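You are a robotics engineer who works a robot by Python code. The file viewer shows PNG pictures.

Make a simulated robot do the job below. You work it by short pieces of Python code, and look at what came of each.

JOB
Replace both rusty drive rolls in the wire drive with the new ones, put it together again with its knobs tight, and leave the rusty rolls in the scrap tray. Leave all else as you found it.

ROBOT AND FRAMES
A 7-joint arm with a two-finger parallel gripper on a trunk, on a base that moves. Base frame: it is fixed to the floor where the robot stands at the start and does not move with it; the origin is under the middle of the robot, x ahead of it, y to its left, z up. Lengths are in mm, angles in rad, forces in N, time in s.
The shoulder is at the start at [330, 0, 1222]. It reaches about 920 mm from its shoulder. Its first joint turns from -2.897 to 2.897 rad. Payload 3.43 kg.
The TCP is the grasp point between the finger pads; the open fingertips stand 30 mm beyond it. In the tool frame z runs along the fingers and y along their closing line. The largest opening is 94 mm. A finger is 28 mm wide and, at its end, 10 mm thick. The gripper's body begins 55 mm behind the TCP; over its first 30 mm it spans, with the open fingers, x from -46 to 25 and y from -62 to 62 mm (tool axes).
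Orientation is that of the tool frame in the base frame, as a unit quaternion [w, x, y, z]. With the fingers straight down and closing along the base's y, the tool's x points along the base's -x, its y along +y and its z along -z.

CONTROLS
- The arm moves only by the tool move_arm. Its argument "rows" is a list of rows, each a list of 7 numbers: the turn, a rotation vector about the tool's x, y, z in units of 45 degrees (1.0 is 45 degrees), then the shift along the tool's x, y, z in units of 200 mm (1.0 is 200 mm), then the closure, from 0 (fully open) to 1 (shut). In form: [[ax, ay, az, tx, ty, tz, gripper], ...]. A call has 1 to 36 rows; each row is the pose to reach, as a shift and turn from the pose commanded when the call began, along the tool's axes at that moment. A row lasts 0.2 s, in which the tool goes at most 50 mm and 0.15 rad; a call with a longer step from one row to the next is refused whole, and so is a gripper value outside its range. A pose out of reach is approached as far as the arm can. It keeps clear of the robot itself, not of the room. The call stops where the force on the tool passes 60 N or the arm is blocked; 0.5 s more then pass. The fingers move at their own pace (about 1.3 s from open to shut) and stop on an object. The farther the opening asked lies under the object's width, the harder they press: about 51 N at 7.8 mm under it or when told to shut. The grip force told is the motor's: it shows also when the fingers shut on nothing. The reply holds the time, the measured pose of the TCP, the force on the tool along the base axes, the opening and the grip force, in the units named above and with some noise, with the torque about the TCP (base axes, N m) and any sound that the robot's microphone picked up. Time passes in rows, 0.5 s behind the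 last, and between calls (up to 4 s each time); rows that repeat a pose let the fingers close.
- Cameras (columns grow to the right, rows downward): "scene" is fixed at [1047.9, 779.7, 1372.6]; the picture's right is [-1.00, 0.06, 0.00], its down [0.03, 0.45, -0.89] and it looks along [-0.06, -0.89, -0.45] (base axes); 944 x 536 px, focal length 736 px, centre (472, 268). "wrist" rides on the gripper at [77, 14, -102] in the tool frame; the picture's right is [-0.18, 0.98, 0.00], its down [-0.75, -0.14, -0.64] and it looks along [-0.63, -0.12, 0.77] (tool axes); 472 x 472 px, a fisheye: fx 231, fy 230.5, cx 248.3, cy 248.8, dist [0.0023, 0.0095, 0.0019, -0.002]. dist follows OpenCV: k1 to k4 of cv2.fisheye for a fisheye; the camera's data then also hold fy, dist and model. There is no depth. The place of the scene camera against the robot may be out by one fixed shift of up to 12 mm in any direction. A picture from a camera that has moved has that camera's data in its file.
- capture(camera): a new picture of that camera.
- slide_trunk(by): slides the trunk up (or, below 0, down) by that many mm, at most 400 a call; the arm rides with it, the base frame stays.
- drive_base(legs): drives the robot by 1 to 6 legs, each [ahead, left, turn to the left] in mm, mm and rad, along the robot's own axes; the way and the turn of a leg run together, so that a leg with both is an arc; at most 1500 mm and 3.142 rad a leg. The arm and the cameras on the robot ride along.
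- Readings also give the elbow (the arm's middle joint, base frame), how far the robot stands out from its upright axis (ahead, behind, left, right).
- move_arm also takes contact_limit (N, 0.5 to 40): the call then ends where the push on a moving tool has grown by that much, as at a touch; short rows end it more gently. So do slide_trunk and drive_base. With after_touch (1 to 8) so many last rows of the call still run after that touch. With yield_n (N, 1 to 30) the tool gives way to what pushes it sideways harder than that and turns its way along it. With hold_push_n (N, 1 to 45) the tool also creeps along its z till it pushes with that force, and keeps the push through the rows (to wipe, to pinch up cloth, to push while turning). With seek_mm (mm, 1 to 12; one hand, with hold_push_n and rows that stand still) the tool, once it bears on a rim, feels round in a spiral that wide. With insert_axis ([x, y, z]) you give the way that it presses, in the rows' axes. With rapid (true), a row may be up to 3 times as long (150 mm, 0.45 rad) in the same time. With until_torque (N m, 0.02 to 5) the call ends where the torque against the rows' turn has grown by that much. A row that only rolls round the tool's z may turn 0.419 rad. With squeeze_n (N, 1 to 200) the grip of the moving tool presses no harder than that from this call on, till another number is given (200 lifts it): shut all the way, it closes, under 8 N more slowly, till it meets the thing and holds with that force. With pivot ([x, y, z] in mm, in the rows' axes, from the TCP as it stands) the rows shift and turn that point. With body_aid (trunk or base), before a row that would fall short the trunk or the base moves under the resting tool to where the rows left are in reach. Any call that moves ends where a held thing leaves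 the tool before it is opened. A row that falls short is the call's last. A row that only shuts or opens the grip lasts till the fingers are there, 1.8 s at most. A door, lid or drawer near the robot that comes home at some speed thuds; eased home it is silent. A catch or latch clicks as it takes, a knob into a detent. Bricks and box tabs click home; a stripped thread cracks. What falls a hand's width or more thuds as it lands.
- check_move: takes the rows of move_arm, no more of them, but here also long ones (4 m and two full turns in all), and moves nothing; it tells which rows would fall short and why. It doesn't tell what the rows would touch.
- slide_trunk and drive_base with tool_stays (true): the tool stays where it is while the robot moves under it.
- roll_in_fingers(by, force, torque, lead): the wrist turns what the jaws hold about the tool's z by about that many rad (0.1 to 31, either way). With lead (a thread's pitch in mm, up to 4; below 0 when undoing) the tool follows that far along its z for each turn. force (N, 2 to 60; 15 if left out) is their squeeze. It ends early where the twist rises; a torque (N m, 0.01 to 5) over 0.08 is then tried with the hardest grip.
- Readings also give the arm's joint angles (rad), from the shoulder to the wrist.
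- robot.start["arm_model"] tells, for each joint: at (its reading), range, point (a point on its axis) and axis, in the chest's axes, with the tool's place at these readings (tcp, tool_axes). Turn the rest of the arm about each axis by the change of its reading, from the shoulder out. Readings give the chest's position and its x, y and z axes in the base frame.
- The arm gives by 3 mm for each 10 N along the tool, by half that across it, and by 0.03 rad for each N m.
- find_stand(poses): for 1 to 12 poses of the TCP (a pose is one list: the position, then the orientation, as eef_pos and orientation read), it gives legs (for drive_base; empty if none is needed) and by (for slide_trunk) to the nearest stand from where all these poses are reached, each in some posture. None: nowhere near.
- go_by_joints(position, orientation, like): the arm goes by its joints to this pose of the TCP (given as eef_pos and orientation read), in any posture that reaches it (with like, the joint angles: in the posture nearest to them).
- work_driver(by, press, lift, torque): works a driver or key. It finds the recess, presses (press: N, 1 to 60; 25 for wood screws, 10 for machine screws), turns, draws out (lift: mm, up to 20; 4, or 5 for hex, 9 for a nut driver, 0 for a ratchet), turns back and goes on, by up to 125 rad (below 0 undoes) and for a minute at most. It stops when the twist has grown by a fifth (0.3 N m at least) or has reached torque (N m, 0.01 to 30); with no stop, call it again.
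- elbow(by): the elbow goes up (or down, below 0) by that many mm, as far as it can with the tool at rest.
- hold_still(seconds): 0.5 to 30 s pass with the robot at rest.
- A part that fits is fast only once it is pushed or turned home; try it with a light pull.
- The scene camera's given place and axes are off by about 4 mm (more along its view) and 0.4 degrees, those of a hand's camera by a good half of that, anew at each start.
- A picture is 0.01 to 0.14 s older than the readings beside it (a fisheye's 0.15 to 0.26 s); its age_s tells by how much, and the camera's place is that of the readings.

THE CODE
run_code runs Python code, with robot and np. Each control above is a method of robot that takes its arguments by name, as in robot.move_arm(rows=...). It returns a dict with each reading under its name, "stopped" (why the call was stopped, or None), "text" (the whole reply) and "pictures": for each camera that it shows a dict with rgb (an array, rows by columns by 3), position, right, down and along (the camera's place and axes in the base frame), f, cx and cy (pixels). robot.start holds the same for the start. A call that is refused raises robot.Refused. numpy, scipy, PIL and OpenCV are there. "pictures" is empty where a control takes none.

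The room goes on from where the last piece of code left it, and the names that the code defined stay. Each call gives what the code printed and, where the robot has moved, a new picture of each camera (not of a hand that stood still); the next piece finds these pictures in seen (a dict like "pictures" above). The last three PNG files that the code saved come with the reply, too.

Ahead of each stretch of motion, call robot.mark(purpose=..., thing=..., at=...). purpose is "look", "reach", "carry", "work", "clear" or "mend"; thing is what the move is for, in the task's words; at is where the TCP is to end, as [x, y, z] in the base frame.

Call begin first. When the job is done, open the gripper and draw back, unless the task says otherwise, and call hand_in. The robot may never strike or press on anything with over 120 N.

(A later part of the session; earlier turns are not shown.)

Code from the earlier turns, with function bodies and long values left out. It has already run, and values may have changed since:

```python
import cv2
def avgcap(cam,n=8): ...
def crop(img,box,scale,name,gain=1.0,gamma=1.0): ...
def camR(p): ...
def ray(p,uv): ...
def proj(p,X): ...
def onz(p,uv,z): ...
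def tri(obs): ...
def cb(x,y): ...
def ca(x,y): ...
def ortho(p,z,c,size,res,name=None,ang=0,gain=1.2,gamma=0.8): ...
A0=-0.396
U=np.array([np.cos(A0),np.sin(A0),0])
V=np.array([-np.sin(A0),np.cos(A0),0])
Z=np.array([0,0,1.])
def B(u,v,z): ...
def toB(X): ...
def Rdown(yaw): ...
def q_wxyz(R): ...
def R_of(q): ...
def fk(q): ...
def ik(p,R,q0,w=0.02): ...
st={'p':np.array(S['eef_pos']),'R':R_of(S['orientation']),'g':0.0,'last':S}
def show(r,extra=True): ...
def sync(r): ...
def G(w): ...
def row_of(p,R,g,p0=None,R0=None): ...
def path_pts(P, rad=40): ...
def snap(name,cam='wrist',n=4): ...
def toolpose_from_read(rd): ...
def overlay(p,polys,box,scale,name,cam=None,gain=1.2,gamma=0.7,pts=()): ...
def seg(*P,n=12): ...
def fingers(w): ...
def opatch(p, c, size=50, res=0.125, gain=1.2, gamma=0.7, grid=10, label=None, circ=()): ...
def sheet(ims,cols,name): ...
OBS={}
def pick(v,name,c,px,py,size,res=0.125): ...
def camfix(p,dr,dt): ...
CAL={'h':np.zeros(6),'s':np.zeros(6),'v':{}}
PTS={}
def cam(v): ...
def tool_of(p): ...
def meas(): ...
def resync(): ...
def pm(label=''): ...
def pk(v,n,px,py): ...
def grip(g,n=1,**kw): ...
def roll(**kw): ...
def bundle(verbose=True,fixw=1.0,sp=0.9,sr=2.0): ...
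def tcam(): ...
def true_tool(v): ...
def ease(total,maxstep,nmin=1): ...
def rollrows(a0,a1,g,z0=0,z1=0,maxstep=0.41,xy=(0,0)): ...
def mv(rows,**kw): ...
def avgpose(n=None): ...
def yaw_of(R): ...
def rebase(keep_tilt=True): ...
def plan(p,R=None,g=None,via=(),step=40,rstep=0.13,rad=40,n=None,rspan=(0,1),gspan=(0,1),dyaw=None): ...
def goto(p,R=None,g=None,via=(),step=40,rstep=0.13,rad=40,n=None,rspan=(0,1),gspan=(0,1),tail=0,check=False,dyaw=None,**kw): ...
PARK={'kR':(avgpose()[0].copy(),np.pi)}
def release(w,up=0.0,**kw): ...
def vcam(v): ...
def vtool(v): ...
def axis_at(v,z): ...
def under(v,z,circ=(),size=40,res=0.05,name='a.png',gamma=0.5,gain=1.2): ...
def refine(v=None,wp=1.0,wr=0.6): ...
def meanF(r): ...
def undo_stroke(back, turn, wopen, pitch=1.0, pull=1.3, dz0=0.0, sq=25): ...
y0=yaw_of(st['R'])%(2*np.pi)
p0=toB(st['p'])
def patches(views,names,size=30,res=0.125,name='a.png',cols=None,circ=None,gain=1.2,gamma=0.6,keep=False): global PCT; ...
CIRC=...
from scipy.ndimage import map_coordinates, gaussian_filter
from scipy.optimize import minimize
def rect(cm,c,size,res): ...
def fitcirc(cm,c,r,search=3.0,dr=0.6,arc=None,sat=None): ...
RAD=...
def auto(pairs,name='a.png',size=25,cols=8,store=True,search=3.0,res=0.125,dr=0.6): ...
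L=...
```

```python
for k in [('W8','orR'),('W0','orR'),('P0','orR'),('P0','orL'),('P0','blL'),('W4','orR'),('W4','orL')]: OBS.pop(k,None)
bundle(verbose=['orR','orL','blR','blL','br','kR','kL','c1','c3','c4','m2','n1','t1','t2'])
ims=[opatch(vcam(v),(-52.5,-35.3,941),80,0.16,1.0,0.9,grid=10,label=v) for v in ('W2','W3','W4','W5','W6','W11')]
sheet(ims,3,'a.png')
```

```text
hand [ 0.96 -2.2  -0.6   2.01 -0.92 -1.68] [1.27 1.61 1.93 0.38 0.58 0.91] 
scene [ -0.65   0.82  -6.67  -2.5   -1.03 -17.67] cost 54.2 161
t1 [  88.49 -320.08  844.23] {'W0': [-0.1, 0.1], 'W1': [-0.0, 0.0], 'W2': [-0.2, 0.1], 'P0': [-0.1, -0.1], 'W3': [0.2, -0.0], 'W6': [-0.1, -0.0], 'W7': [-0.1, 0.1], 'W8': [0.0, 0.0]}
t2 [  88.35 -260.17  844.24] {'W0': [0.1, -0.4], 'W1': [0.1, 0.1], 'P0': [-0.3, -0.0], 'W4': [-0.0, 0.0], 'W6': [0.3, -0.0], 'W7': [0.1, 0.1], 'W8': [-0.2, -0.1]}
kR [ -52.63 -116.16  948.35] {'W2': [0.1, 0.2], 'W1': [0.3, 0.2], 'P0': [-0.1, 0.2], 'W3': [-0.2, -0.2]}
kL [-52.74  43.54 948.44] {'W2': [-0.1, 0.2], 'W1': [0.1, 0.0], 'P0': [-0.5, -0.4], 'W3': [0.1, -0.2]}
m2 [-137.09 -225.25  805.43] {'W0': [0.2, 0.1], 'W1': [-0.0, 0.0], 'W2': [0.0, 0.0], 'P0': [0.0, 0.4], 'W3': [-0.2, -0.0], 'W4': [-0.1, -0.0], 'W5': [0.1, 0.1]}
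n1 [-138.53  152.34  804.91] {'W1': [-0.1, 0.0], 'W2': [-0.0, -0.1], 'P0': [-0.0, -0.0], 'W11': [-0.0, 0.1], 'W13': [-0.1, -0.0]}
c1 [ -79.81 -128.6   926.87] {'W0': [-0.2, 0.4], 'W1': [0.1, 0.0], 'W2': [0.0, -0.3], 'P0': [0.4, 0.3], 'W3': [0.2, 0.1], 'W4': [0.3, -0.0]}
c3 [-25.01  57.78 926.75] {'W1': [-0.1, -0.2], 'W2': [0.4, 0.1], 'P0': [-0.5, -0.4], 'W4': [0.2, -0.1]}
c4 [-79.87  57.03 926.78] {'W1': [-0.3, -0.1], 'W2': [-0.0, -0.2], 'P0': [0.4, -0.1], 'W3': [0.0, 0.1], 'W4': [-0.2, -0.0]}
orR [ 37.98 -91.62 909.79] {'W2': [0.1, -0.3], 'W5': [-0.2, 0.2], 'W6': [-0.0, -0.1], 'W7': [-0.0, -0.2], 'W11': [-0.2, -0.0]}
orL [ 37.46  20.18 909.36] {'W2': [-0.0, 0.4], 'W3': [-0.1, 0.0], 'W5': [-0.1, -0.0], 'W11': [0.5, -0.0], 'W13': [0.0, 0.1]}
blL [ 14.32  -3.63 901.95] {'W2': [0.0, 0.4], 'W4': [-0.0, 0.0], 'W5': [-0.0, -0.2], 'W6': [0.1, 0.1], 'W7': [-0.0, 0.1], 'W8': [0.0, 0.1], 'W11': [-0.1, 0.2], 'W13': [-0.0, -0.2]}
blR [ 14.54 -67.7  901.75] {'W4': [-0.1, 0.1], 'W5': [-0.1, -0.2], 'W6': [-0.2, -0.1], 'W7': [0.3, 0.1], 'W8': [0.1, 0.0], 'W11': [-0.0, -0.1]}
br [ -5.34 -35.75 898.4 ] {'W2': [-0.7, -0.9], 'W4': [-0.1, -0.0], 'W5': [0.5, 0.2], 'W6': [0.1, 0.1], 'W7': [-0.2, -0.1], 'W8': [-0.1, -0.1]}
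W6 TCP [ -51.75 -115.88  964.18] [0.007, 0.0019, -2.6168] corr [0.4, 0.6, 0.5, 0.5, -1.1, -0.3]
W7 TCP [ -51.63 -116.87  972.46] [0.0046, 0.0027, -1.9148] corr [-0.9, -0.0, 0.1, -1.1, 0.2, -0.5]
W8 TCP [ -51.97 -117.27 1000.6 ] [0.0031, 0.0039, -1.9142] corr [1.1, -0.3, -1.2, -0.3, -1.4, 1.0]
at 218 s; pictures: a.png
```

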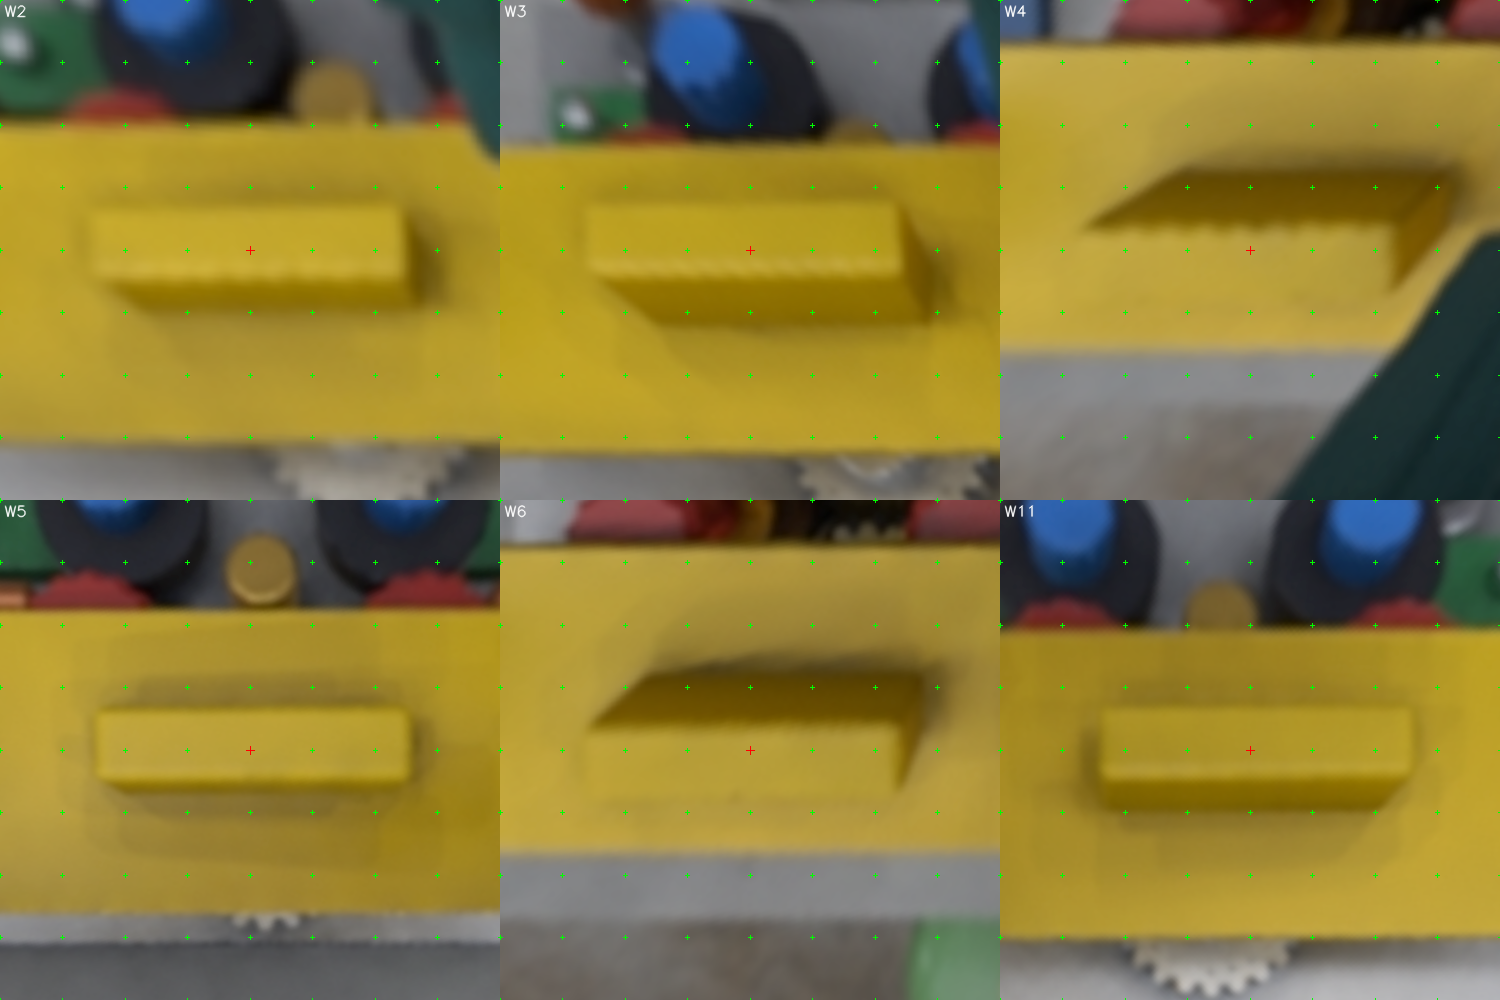

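```python
PARK['kL']=(avgpose()[0].copy(),np.pi)
robot.mark(purpose='clear',thing='left black knob',at=st['p'].tolist())
r=release(36)
W15=snap('W15'); refine('W15',wr=0.4)
tgt=B(-52.6,-35.8,960.5); p0=toB(st['p'])
robot.mark(purpose='reach',thing='yellow cover',at=tgt.tolist())
r=goto(tgt,Rdown(np.pi/2),G(28),via=[B(p0[0],p0[1],1005),B(-52.6,-35.8,1005)],rad=55,rspan=(0.08,0.9),gspan=(0.3,0.8),tail=1)
W16=snap('W16'); under('W16',943,size=70,res=0.08,gamma=0.9,gain=1.0);
```

```text
t=219.5 B=[-99.07 201.7  840.2 ] rot=[-0.001, -0.006, -3.136] F=[0.4, -0.5, -0.8] T=[0.01, 0.04, -0.02] w=36.1 gf=0.0 stop=None
    mean force: [-0.05, -0.16, 0.45]
    joint angles: [-1.258, 1.29, 1.943, 2.176, 2.012, 1.438, -0.611]
    joints allow a turn about the tool's z of: [1.222, -2.618]
t=223.4 B=[-52.46 -35.26 962.2 ] rot=[0.001, 0.004, 1.565] F=[0.7, -0.2, 0.5] T=[0.02, 0.0, -0.02] w=28.3 gf=0.0 stop=None
    joint angles: [-0.709, 1.395, 1.676, 2.426, 1.763, 1.634, 0.25]
    joints allow a turn about the tool's z of: [2.793, -3.316]
    err [-0.03  0.22  1.76]
W16 axis at [-52.69 -35.61 943.  ] TCP [-52.63 -35.58 962.26]
at 223 s; pictures: scene, wrist, a.png
```

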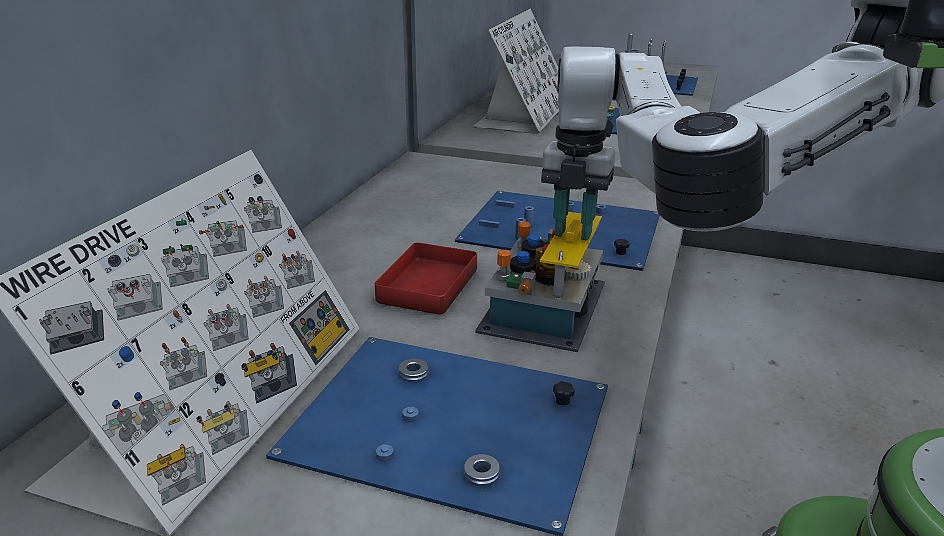

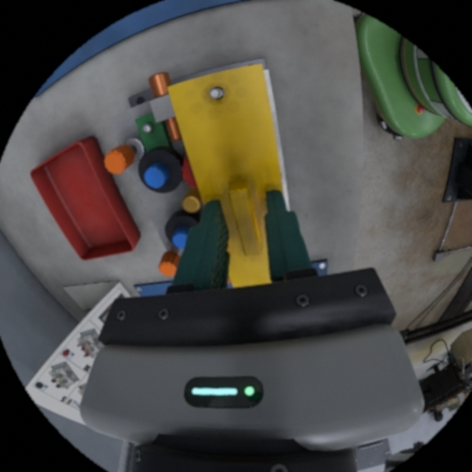

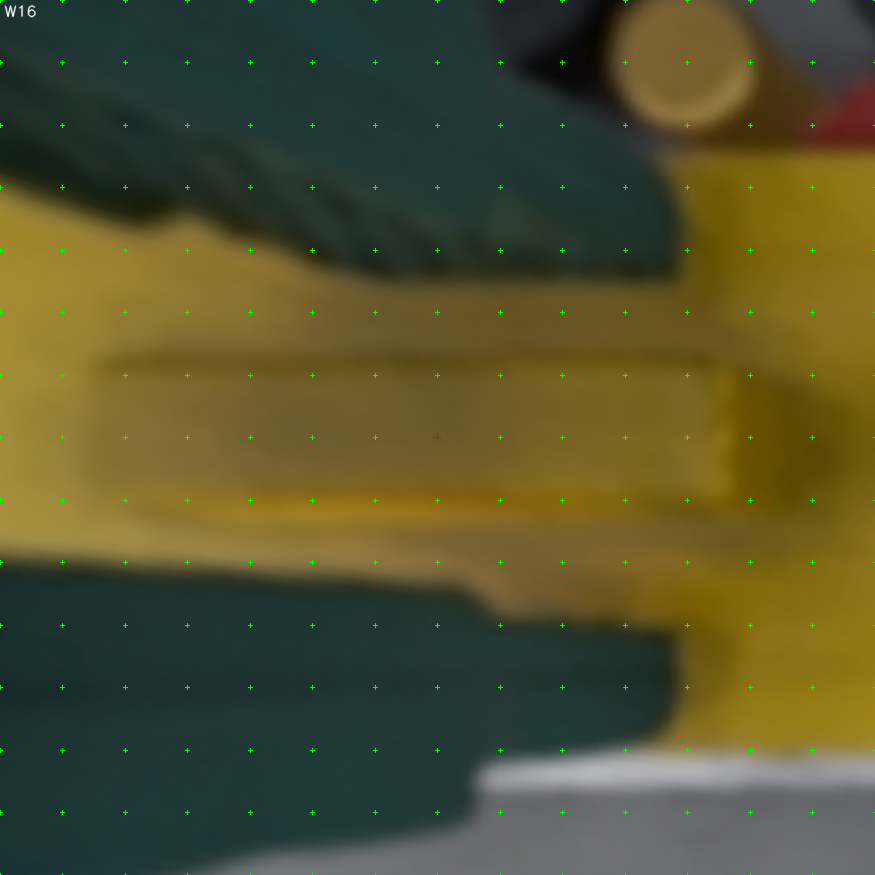

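```python
refine('W16',wr=0.5)
robot.mark(purpose='reach',thing='yellow cover',at=B(-52.3,-35.2,960.8).tolist())
r=goto(B(-52.3,-35.2,960.8),Rdown(np.pi/2),G(22),n=1)
r=grip(1.0,1,squeeze_n=35)
W17=snap('W17')
robot.mark(purpose='carry',thing='yellow cover',at=B(-52.3,-35.2,985).tolist())
r=goto(st['p']+Z*24,step=5,contact_limit=10)
W18=snap('W18')
ims=[opatch(vcam(v),(160,-345,817),160,0.3,1.3,0.8,grid=20,label=v) for v in ('W1','W6','W7','W8','P0')]
sheet(ims,3,'a.png')
```

```text
t=223.8 B=[-52.5  -35.17 962.  ] rot=[-0.007, -0.001, 1.573] F=[-0.8, -0.3, 0.2] T=[0.04, -0.03, 0.02] w=23.5 gf=0.0 stop=None
    joint angles: [-0.71, 1.393, 1.681, 2.431, 1.775, 1.634, 0.237]
    joints allow a turn about the tool's z of: [2.793, -3.316]
    err [-1.   -0.67  0.6 ]
t=224.8 B=[-51.36 -35.56 959.5 ] rot=[-0.005, -0.003, 1.573] F=[-0.5, -0.6, 1.6] T=[0.04, 0.02, -0.01] w=11.1 gf=32.7 stop=None
    mean force: [-0.21, 0.0, 0.63]
    joint angles: [-0.71, 1.393, 1.681, 2.429, 1.775, 1.632, 0.237]
    joints allow a turn about the tool's z of: [2.793, -3.316]
t=226.7 B=[-52.56 -36.06 983.8 ] rot=[-0.005, -0.003, 1.573] F=[-0.2, -0.1, -1.0] T=[0.0, -0.02, -0.02] w=11.1 gf=32.8 stop=None
    joint angles: [-0.705, 1.428, 1.616, 2.442, 1.703, 1.649, 0.227]
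    joints allow a turn about the tool's z of: [2.793, -3.142]
    err [-0.9  -1.12 -0.62]
at 227 s; pictures: scene, wrist, a.png
```

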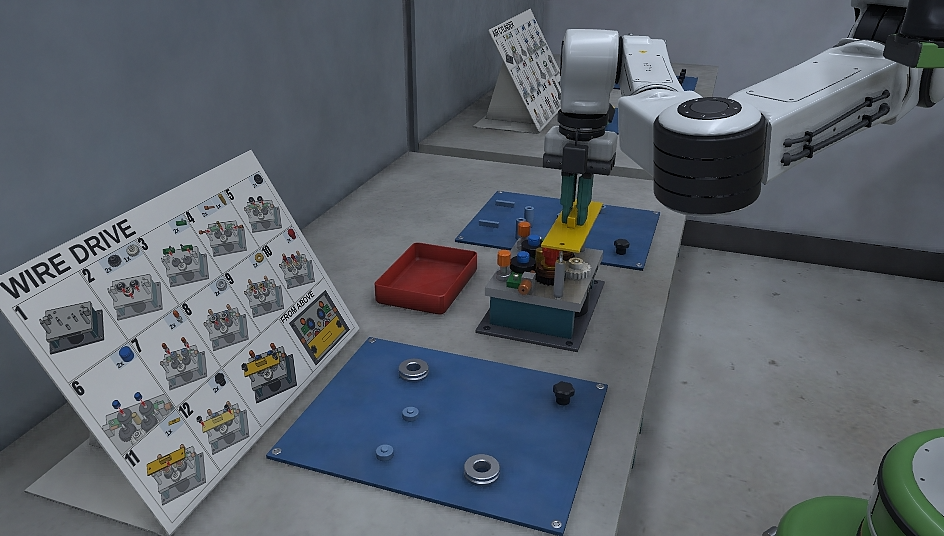

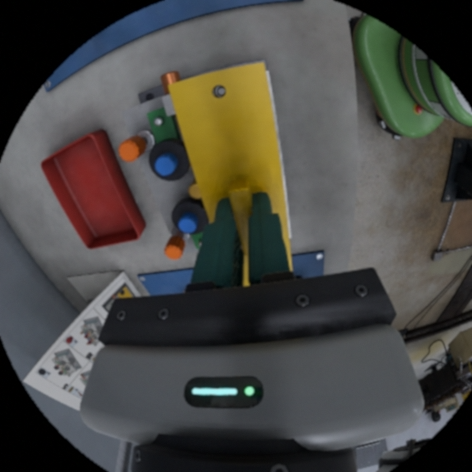

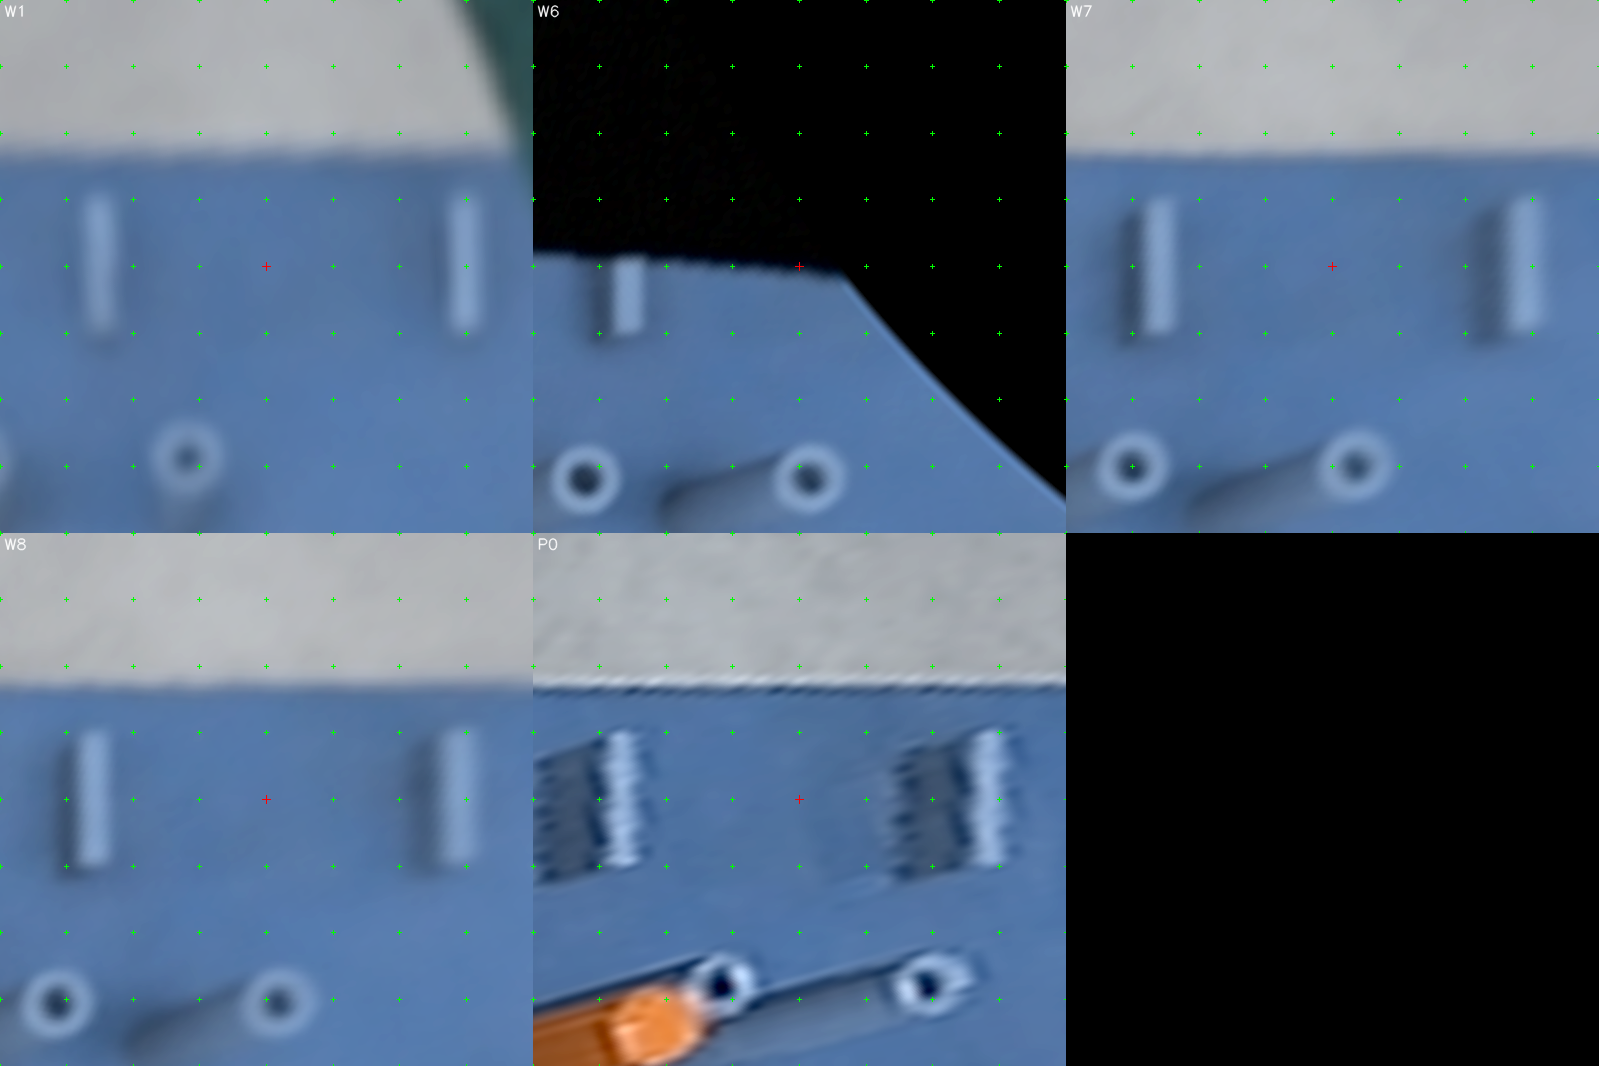

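```python
refine('W18',wr=0.3)
robot.mark(purpose='carry',thing='yellow cover',at=B(160.5,-348.5,853).tolist())
r=goto(B(160.5,-348.5,861),Rdown(np.pi/2),via=[B(160.5,-348.5,985)],rad=85,step=36)
r=goto(B(160.5,-348.5,845),step=4,contact_limit=3.5)
W19=snap('W19')
```

```text
t=230.3 B=[ 160.83 -346.04  860.5 ] rot=[-0.007, -0.003, 1.573] F=[-0.7, -0.7, 0.0] T=[0.0, 0.02, 0.02] w=11.1 gf=32.4 stop=None
    joint angles: [0.426, 1.319, 1.628, 1.072, 1.773, 1.4, 0.438]
    joints allow a turn about the tool's z of: [2.443, -3.491]
    err [0.69 1.74 0.42]
t=231.8 B=[ 162.14 -347.88  851.  ] rot=[-0.005, -0.003, 1.573] F=[-0.3, -0.3, -1.1] T=[0.0, 0.0, 0.0] w=11.1 gf=33.1 stop=stopped in row 5: the force on the tool changed by as much as was asked; the commanded pose now lies on the row's line, as far along as the tool got
    joint angles: [0.44, 1.309, 1.634, 1.044, 1.775, 1.384, 0.45]
    joints allow a turn about the tool's z of: [2.443, -3.491]
    stopped in row 5: the force on the tool changed by as much as was asked; the commanded pose now lies on the row's line, as far along as the tool got
    err [0.74 0.71 6.36]
at 232 s; pictures: scene, wrist
```

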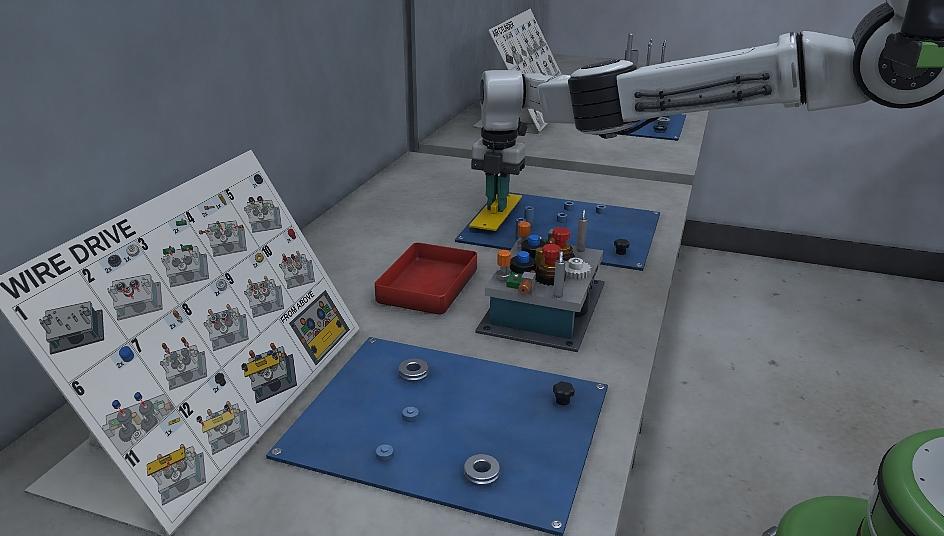

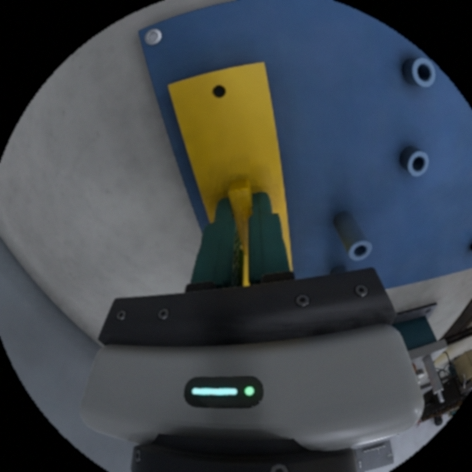

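```python
PARK['cover']=(avgpose()[0].copy(),np.pi/2)
robot.mark(purpose='clear',thing='yellow cover',at=st['p'].tolist())
r=release(28)
W20=snap('W20'); P20=snap('P20','scene',8)
crop(P20['rgb'],(490,205,610,305),12,'a.png',1.3,0.65)
ims=[opatch(vcam(v),(-24.5,-67.7,z),56,0.14,1.2,0.7,grid=10,label=v+str(z),circ=cc) for z,cc in ((918,(12,)),(893,(13,)),(888,(19,))) for v in ('W4','W6','W7','P20')]
sheet(ims,4,'b.png')
```

```text
t=232.6 B=[ 162.36 -347.9   850.6 ] rot=[-0.005, -0.003, 1.573] F=[0.3, 0.4, 0.1] T=[0.02, -0.01, 0.01] w=28.1 gf=0.1 stop=None
    mean force: [0.05, 0.06, -0.16]
    joint angles: [0.442, 1.309, 1.634, 1.04, 1.775, 1.384, 0.452]
    joints allow a turn about the tool's z of: [2.443, -3.491]
at 233 s; pictures: scene, wrist, a.png, b.png
```

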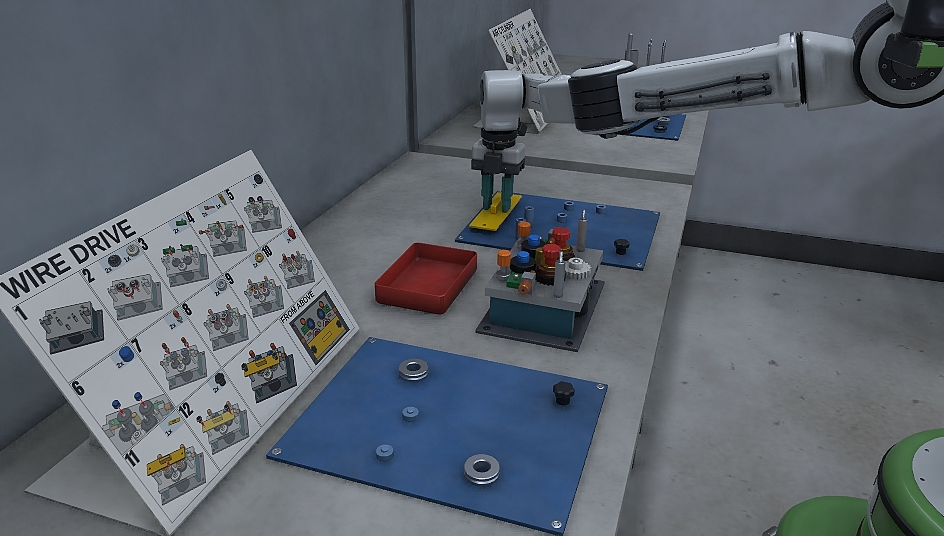

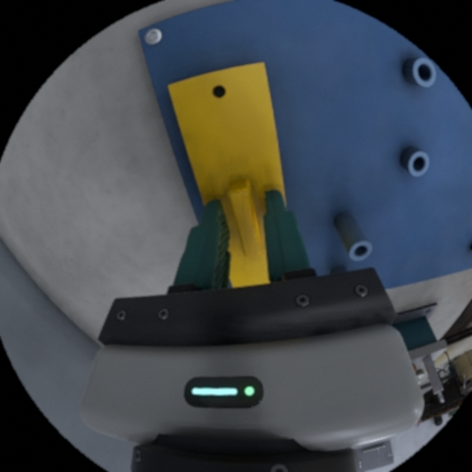

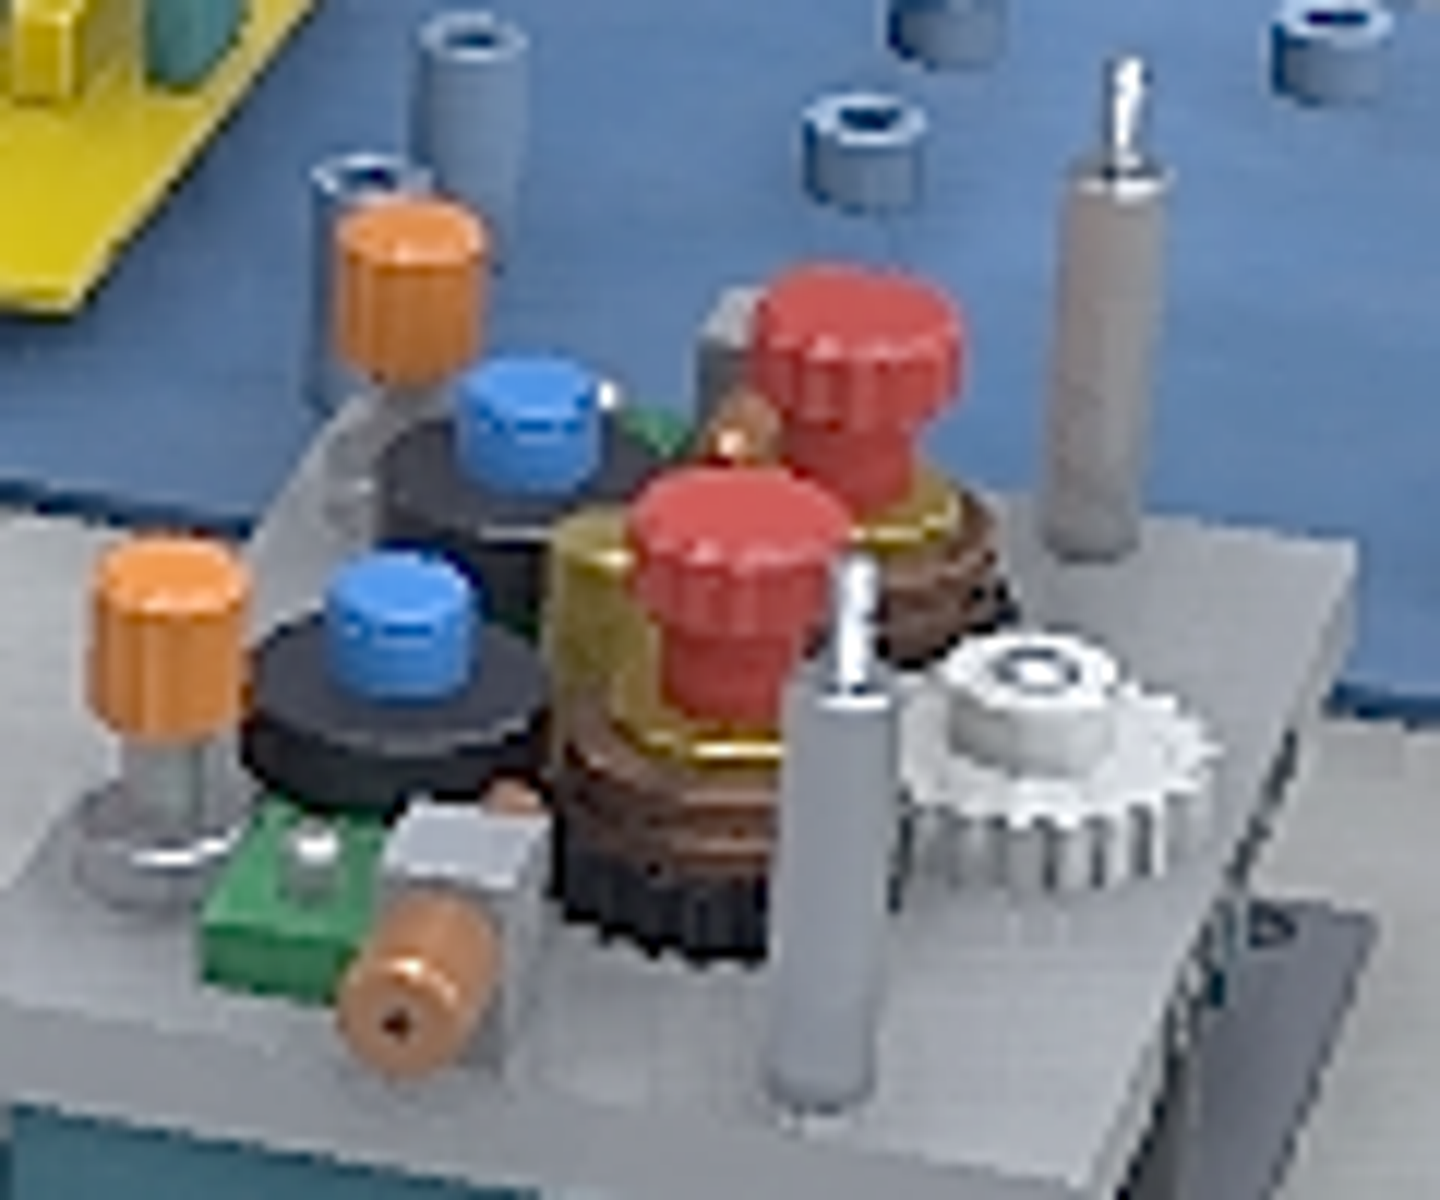

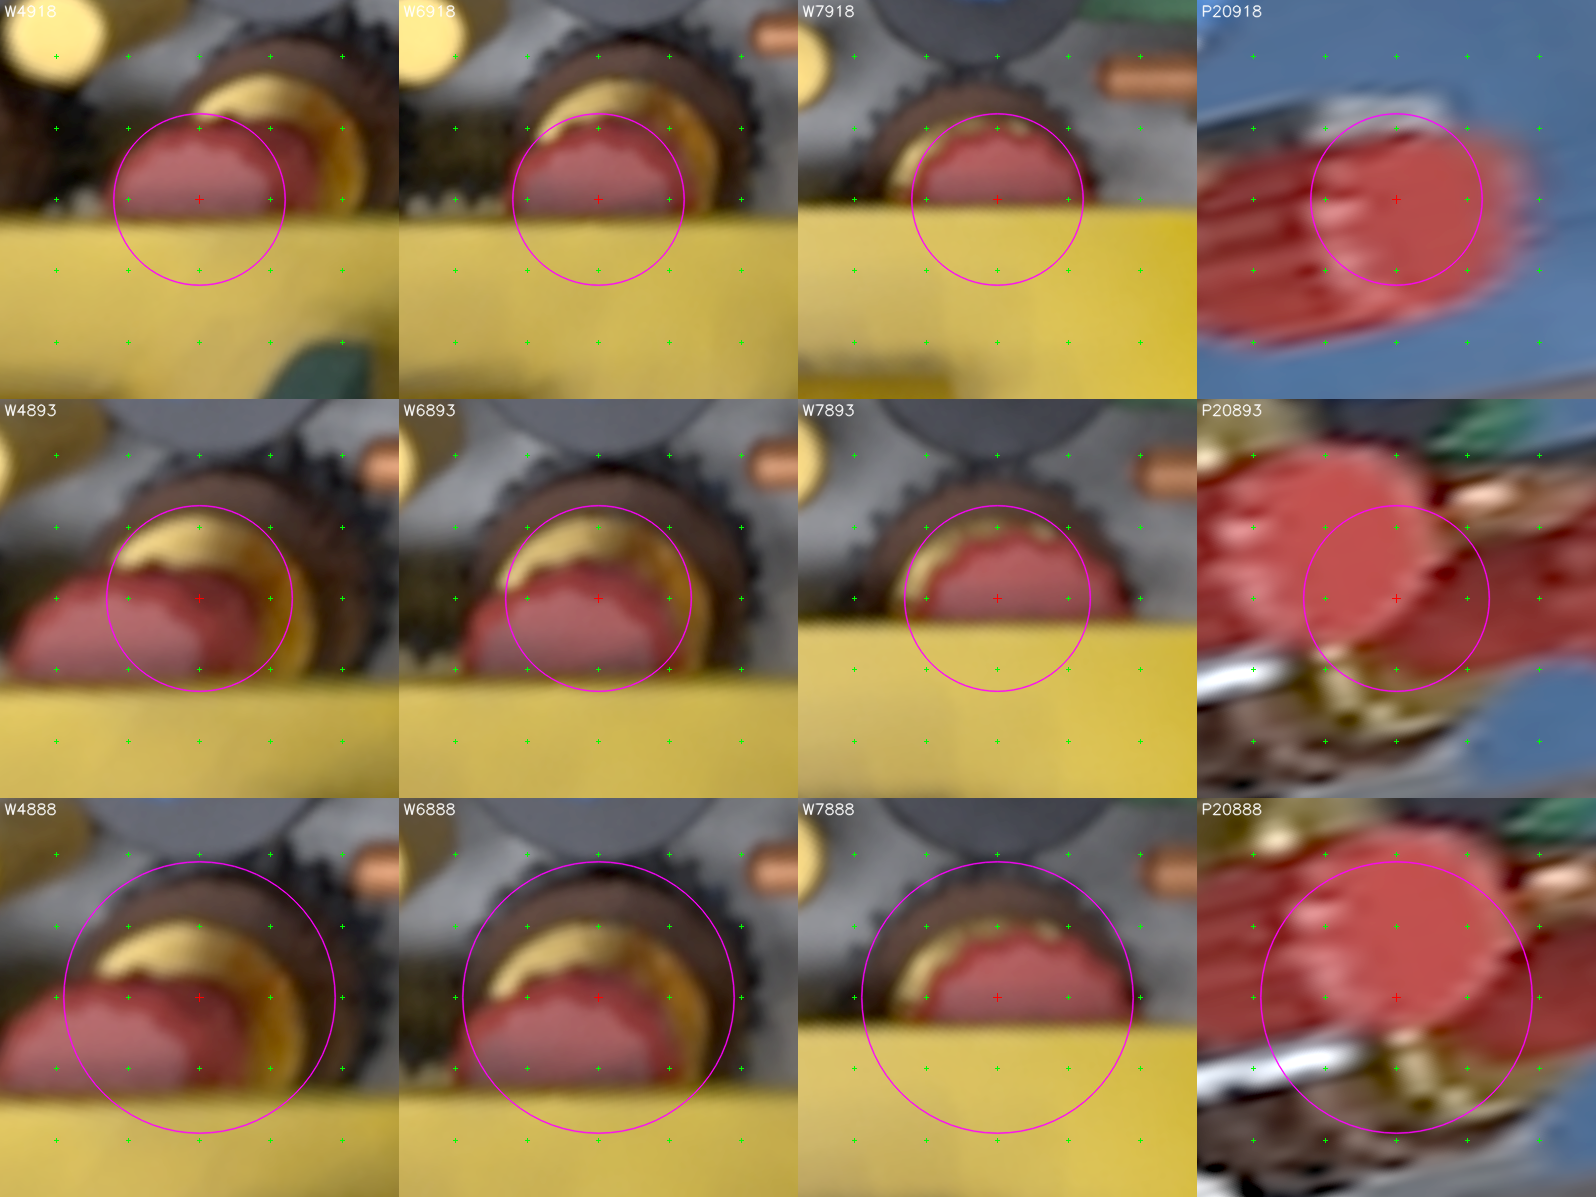

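```python
refine('W20',wr=0.4); p0=toB(st['p'])
tgt=B(-26.8,-67.7,975)
robot.mark(purpose='reach',thing='right red knob',at=B(-26.8,-67.7,937).tolist())
r=goto(tgt,Rdown(-0.45),G(36),via=[B(p0[0],p0[1],1000),B(-10,-85,1005)],rad=70,rspan=(0.08,0.95),gspan=(0.3,0.8),tail=1)
W21=snap('W21'); ortho(vcam('W21'),900,B(-20,-36,0),200,0.16,'a.png',A0)
PTS['rR']=B(-26.8,-67.7,919); PTS['rL']=B(-26.8,-3.7,919); RAD['rR']=RAD['rL']=12.5
auto([('W21',n) for n in ['rR','rL','br','blL','blR','m2','n1','orL']],'b.png',size=36,cols=4,res=0.1)
```

```text
t=237.1 B=[-25.52 -69.09 977.1 ] rot=[0.004, -0.001, -0.449] F=[0.6, -1.7, 0.8] T=[-0.02, 0.02, 0.0] w=34.7 gf=0.2 stop=None
    joint angles: [-0.576, 1.491, 1.655, 2.344, 1.686, 1.569, 2.213]
    joints allow a turn about the tool's z of: [0.698, -5.236]
    err [ 1.77 -0.67  1.42]
at 237 s; pictures: scene, wrist, a.png, b.png
```

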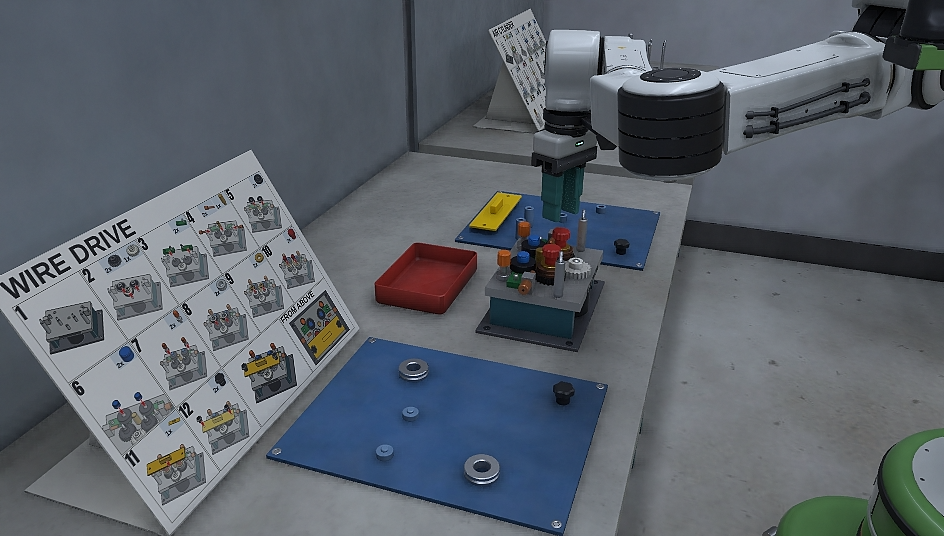

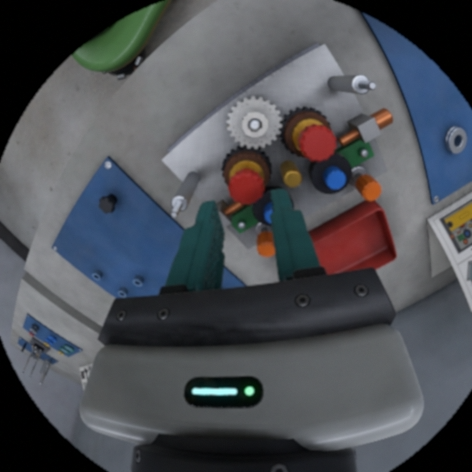

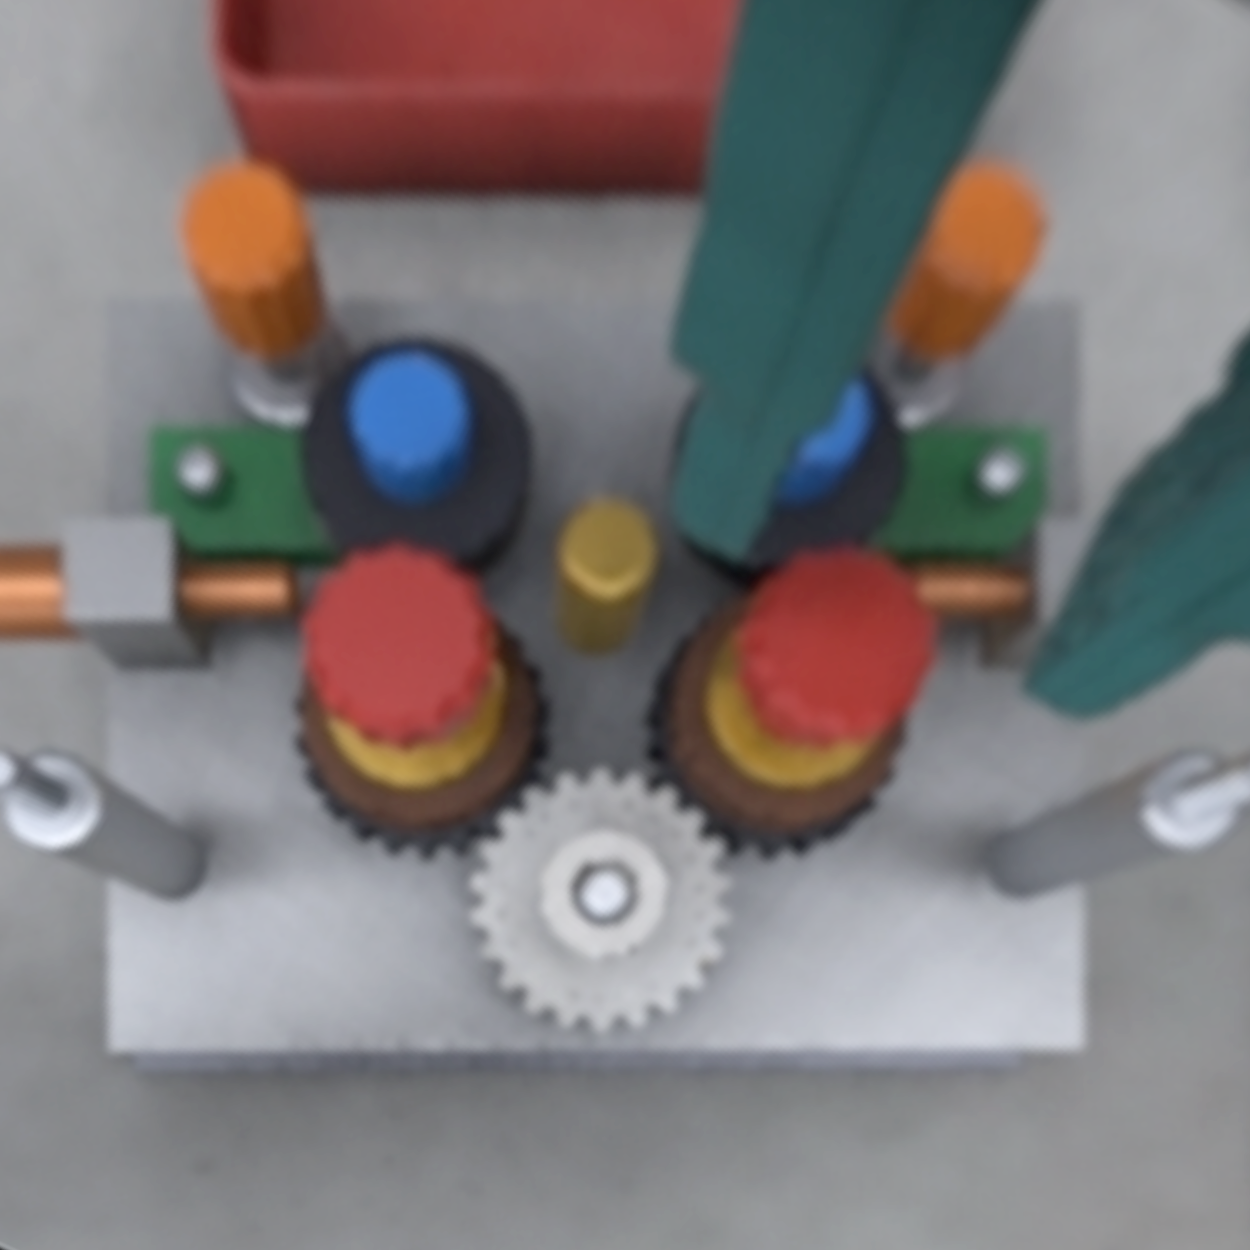

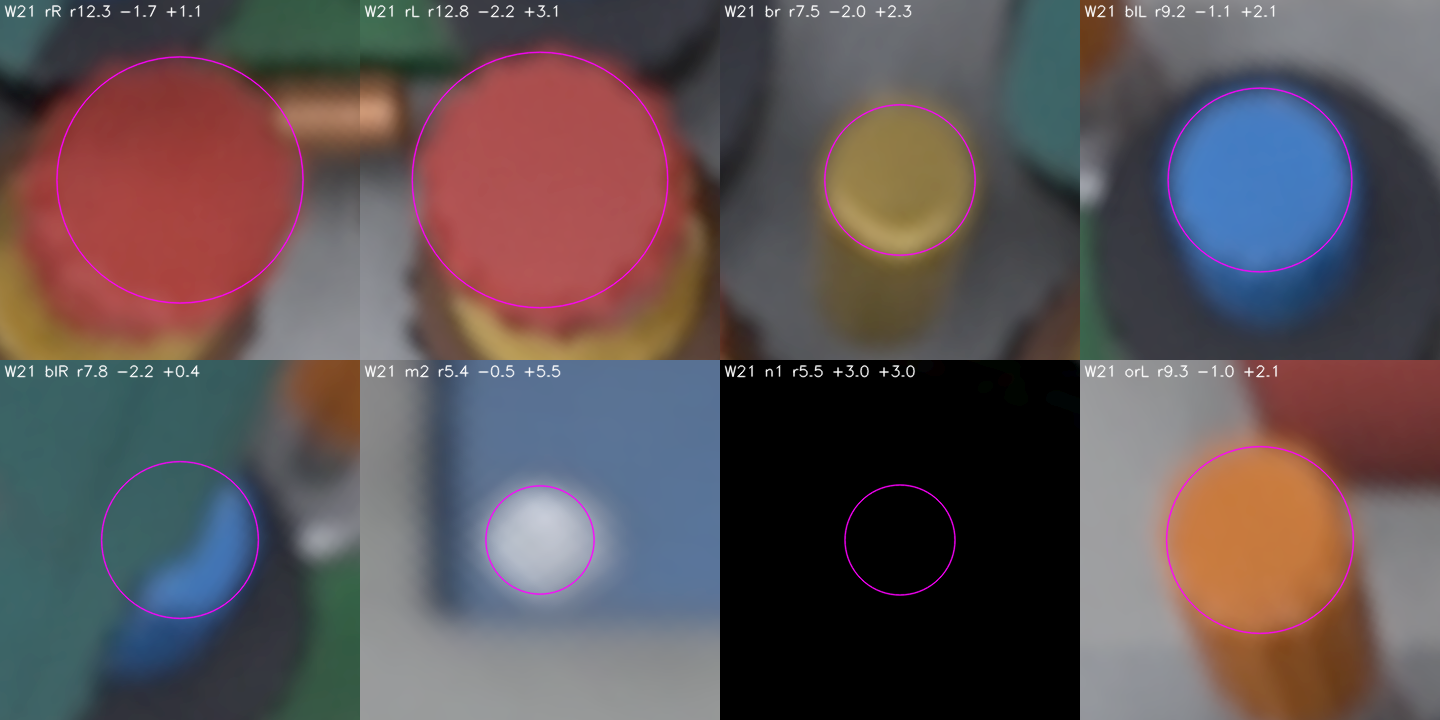

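```python
for n in ('blR','n1'): OBS.pop(('W21',n))
auto([('W21',n) for n in ['orR','s1','s2','s3']]+[('P20','rR'),('P20','rL')],'b.png',size=36,cols=3,res=0.1,search=5)
a=robot.capture(camera='wrist')['pictures']['wrist']; print(np.abs(a['rgb'].astype(int)-W21['rgb']).mean(),a['age_s'],a['position'],W21['position'])
print(np.abs(seen['wrist']['rgb'].astype(int)-W21['rgb']).mean(), np.abs(r['pictures']['wrist']['rgb'].astype(int)-W21['rgb']).mean() if r['pictures'] else None)
bundle(verbose=['rR','rL','br','blL','orL','m2','s1','s2','s3'])
p,R=true_tool('W21'); print(toB(p),(R*Rdown(0).inv()).as_rotvec().round(4).tolist(),CAL['v']['W21'])
```

```text
11.019708177726708 0.239 [ 810.5 -166.4 1077.7] [ 810.5 -166.4 1077.7]
5.353197117686489 None
hand [ 1.16 -2.43 -1.52  2.04 -0.91 -1.44] [1.23 1.6  1.92 0.37 0.58 0.89] 
scene [ -1.43   0.34  -7.26  -2.06  -1.52 -18.16] cost 100.0 179
s1 [ -30.92 -439.95  817.87] {'W0': [0.0, -0.2], 'W1': [-0.0, -0.0], 'W2': [-0.0, -0.1], 'P0': [0.2, -0.0], 'W3': [0.0, 0.1], 'W6': [-0.1, 0.0], 'W21': [0.1, 0.1]}
s2 [  33.91 -370.3   817.47] {'W0': [0.1, -0.1], 'W1': [-0.2, -0.2], 'W2': [0.2, 0.1], 'P0': [0.3, 0.0], 'W4': [0.1, -0.0], 'W6': [-0.2, 0.1], 'W8': [0.1, -0.1], 'W21': [0.1, 0.2]}
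s3 [  34.15 -434.57  818.21] {'W1': [0.0, 0.1], 'W2': [0.1, 0.2], 'P0': [-0.2, -0.3], 'W3': [0.1, 0.1], 'W6': [0.1, -0.1], 'W21': [-2.8, -1.8]}
m2 [-137.13 -225.18  804.72] {'W0': [0.2, 0.0], 'W1': [-0.0, -0.0], 'W2': [0.1, -0.0], 'P0': [0.0, 0.6], 'W3': [-0.1, -0.1], 'W4': [-0.1, -0.0], 'W5': [0.2, 0.0], 'W21': [-0.2, 0.3]}
orL [ 37.36  20.33 909.14] {'W2': [-0.0, 0.5], 'W3': [-0.1, 0.1], 'W5': [-0.0, 0.0], 'W11': [0.4, 0.0], 'W13': [0.1, 0.1], 'W21': [-0.2, -0.2]}
blL [ 14.18  -3.5  901.74] {'W2': [0.1, 0.4], 'W4': [-0.1, 0.0], 'W5': [0.0, -0.2], 'W6': [0.1, 0.1], 'W7': [0.0, 0.1], 'W8': [0.1, 0.1], 'W11': [-0.2, 0.2], 'W13': [-0.0, -0.1], 'W21': [-0.2, -0.2]}
br [ -5.54 -35.6  897.82] {'W2': [-0.7, -1.1], 'W4': [-0.0, -0.0], 'W5': [0.3, 0.1], 'W6': [0.1, 0.1], 'W7': [-0.3, -0.1], 'W8': [-0.1, -0.1], 'W21': [0.2, 0.3]}
rR [-26.74 -69.25 917.62] {'W21': [-0.0, -0.1], 'P20': [-0.5, -0.2]}
rL [-28.5   -2.65 920.64] {'W21': [-0.0, -0.0], 'P20': [-0.0, -0.0]}
W6 TCP [ -51.69 -115.88  964.11] [0.0072, 0.0019, -2.6164] corr [0.6, 0.8, 0.1, 0.5, -1.1, -0.2]
W7 TCP [ -51.63 -116.73  972.44] [0.0049, 0.0027, -1.9146] corr [-0.7, 0.2, -0.0, -1.2, 0.2, -0.6]
W8 TCP [ -51.94 -117.15 1000.6 ] [0.0034, 0.004, -1.9139] corr [1.4, -0.1, -1.4, -0.4, -1.4, 1.0]
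[-24.07 -69.87 977.59] [-0.0024, 0.0022, -0.4475] [-2.28 -3.81 -3.94 -1.01  2.17 -0.35]
at 237 s; pictures: b.png
```

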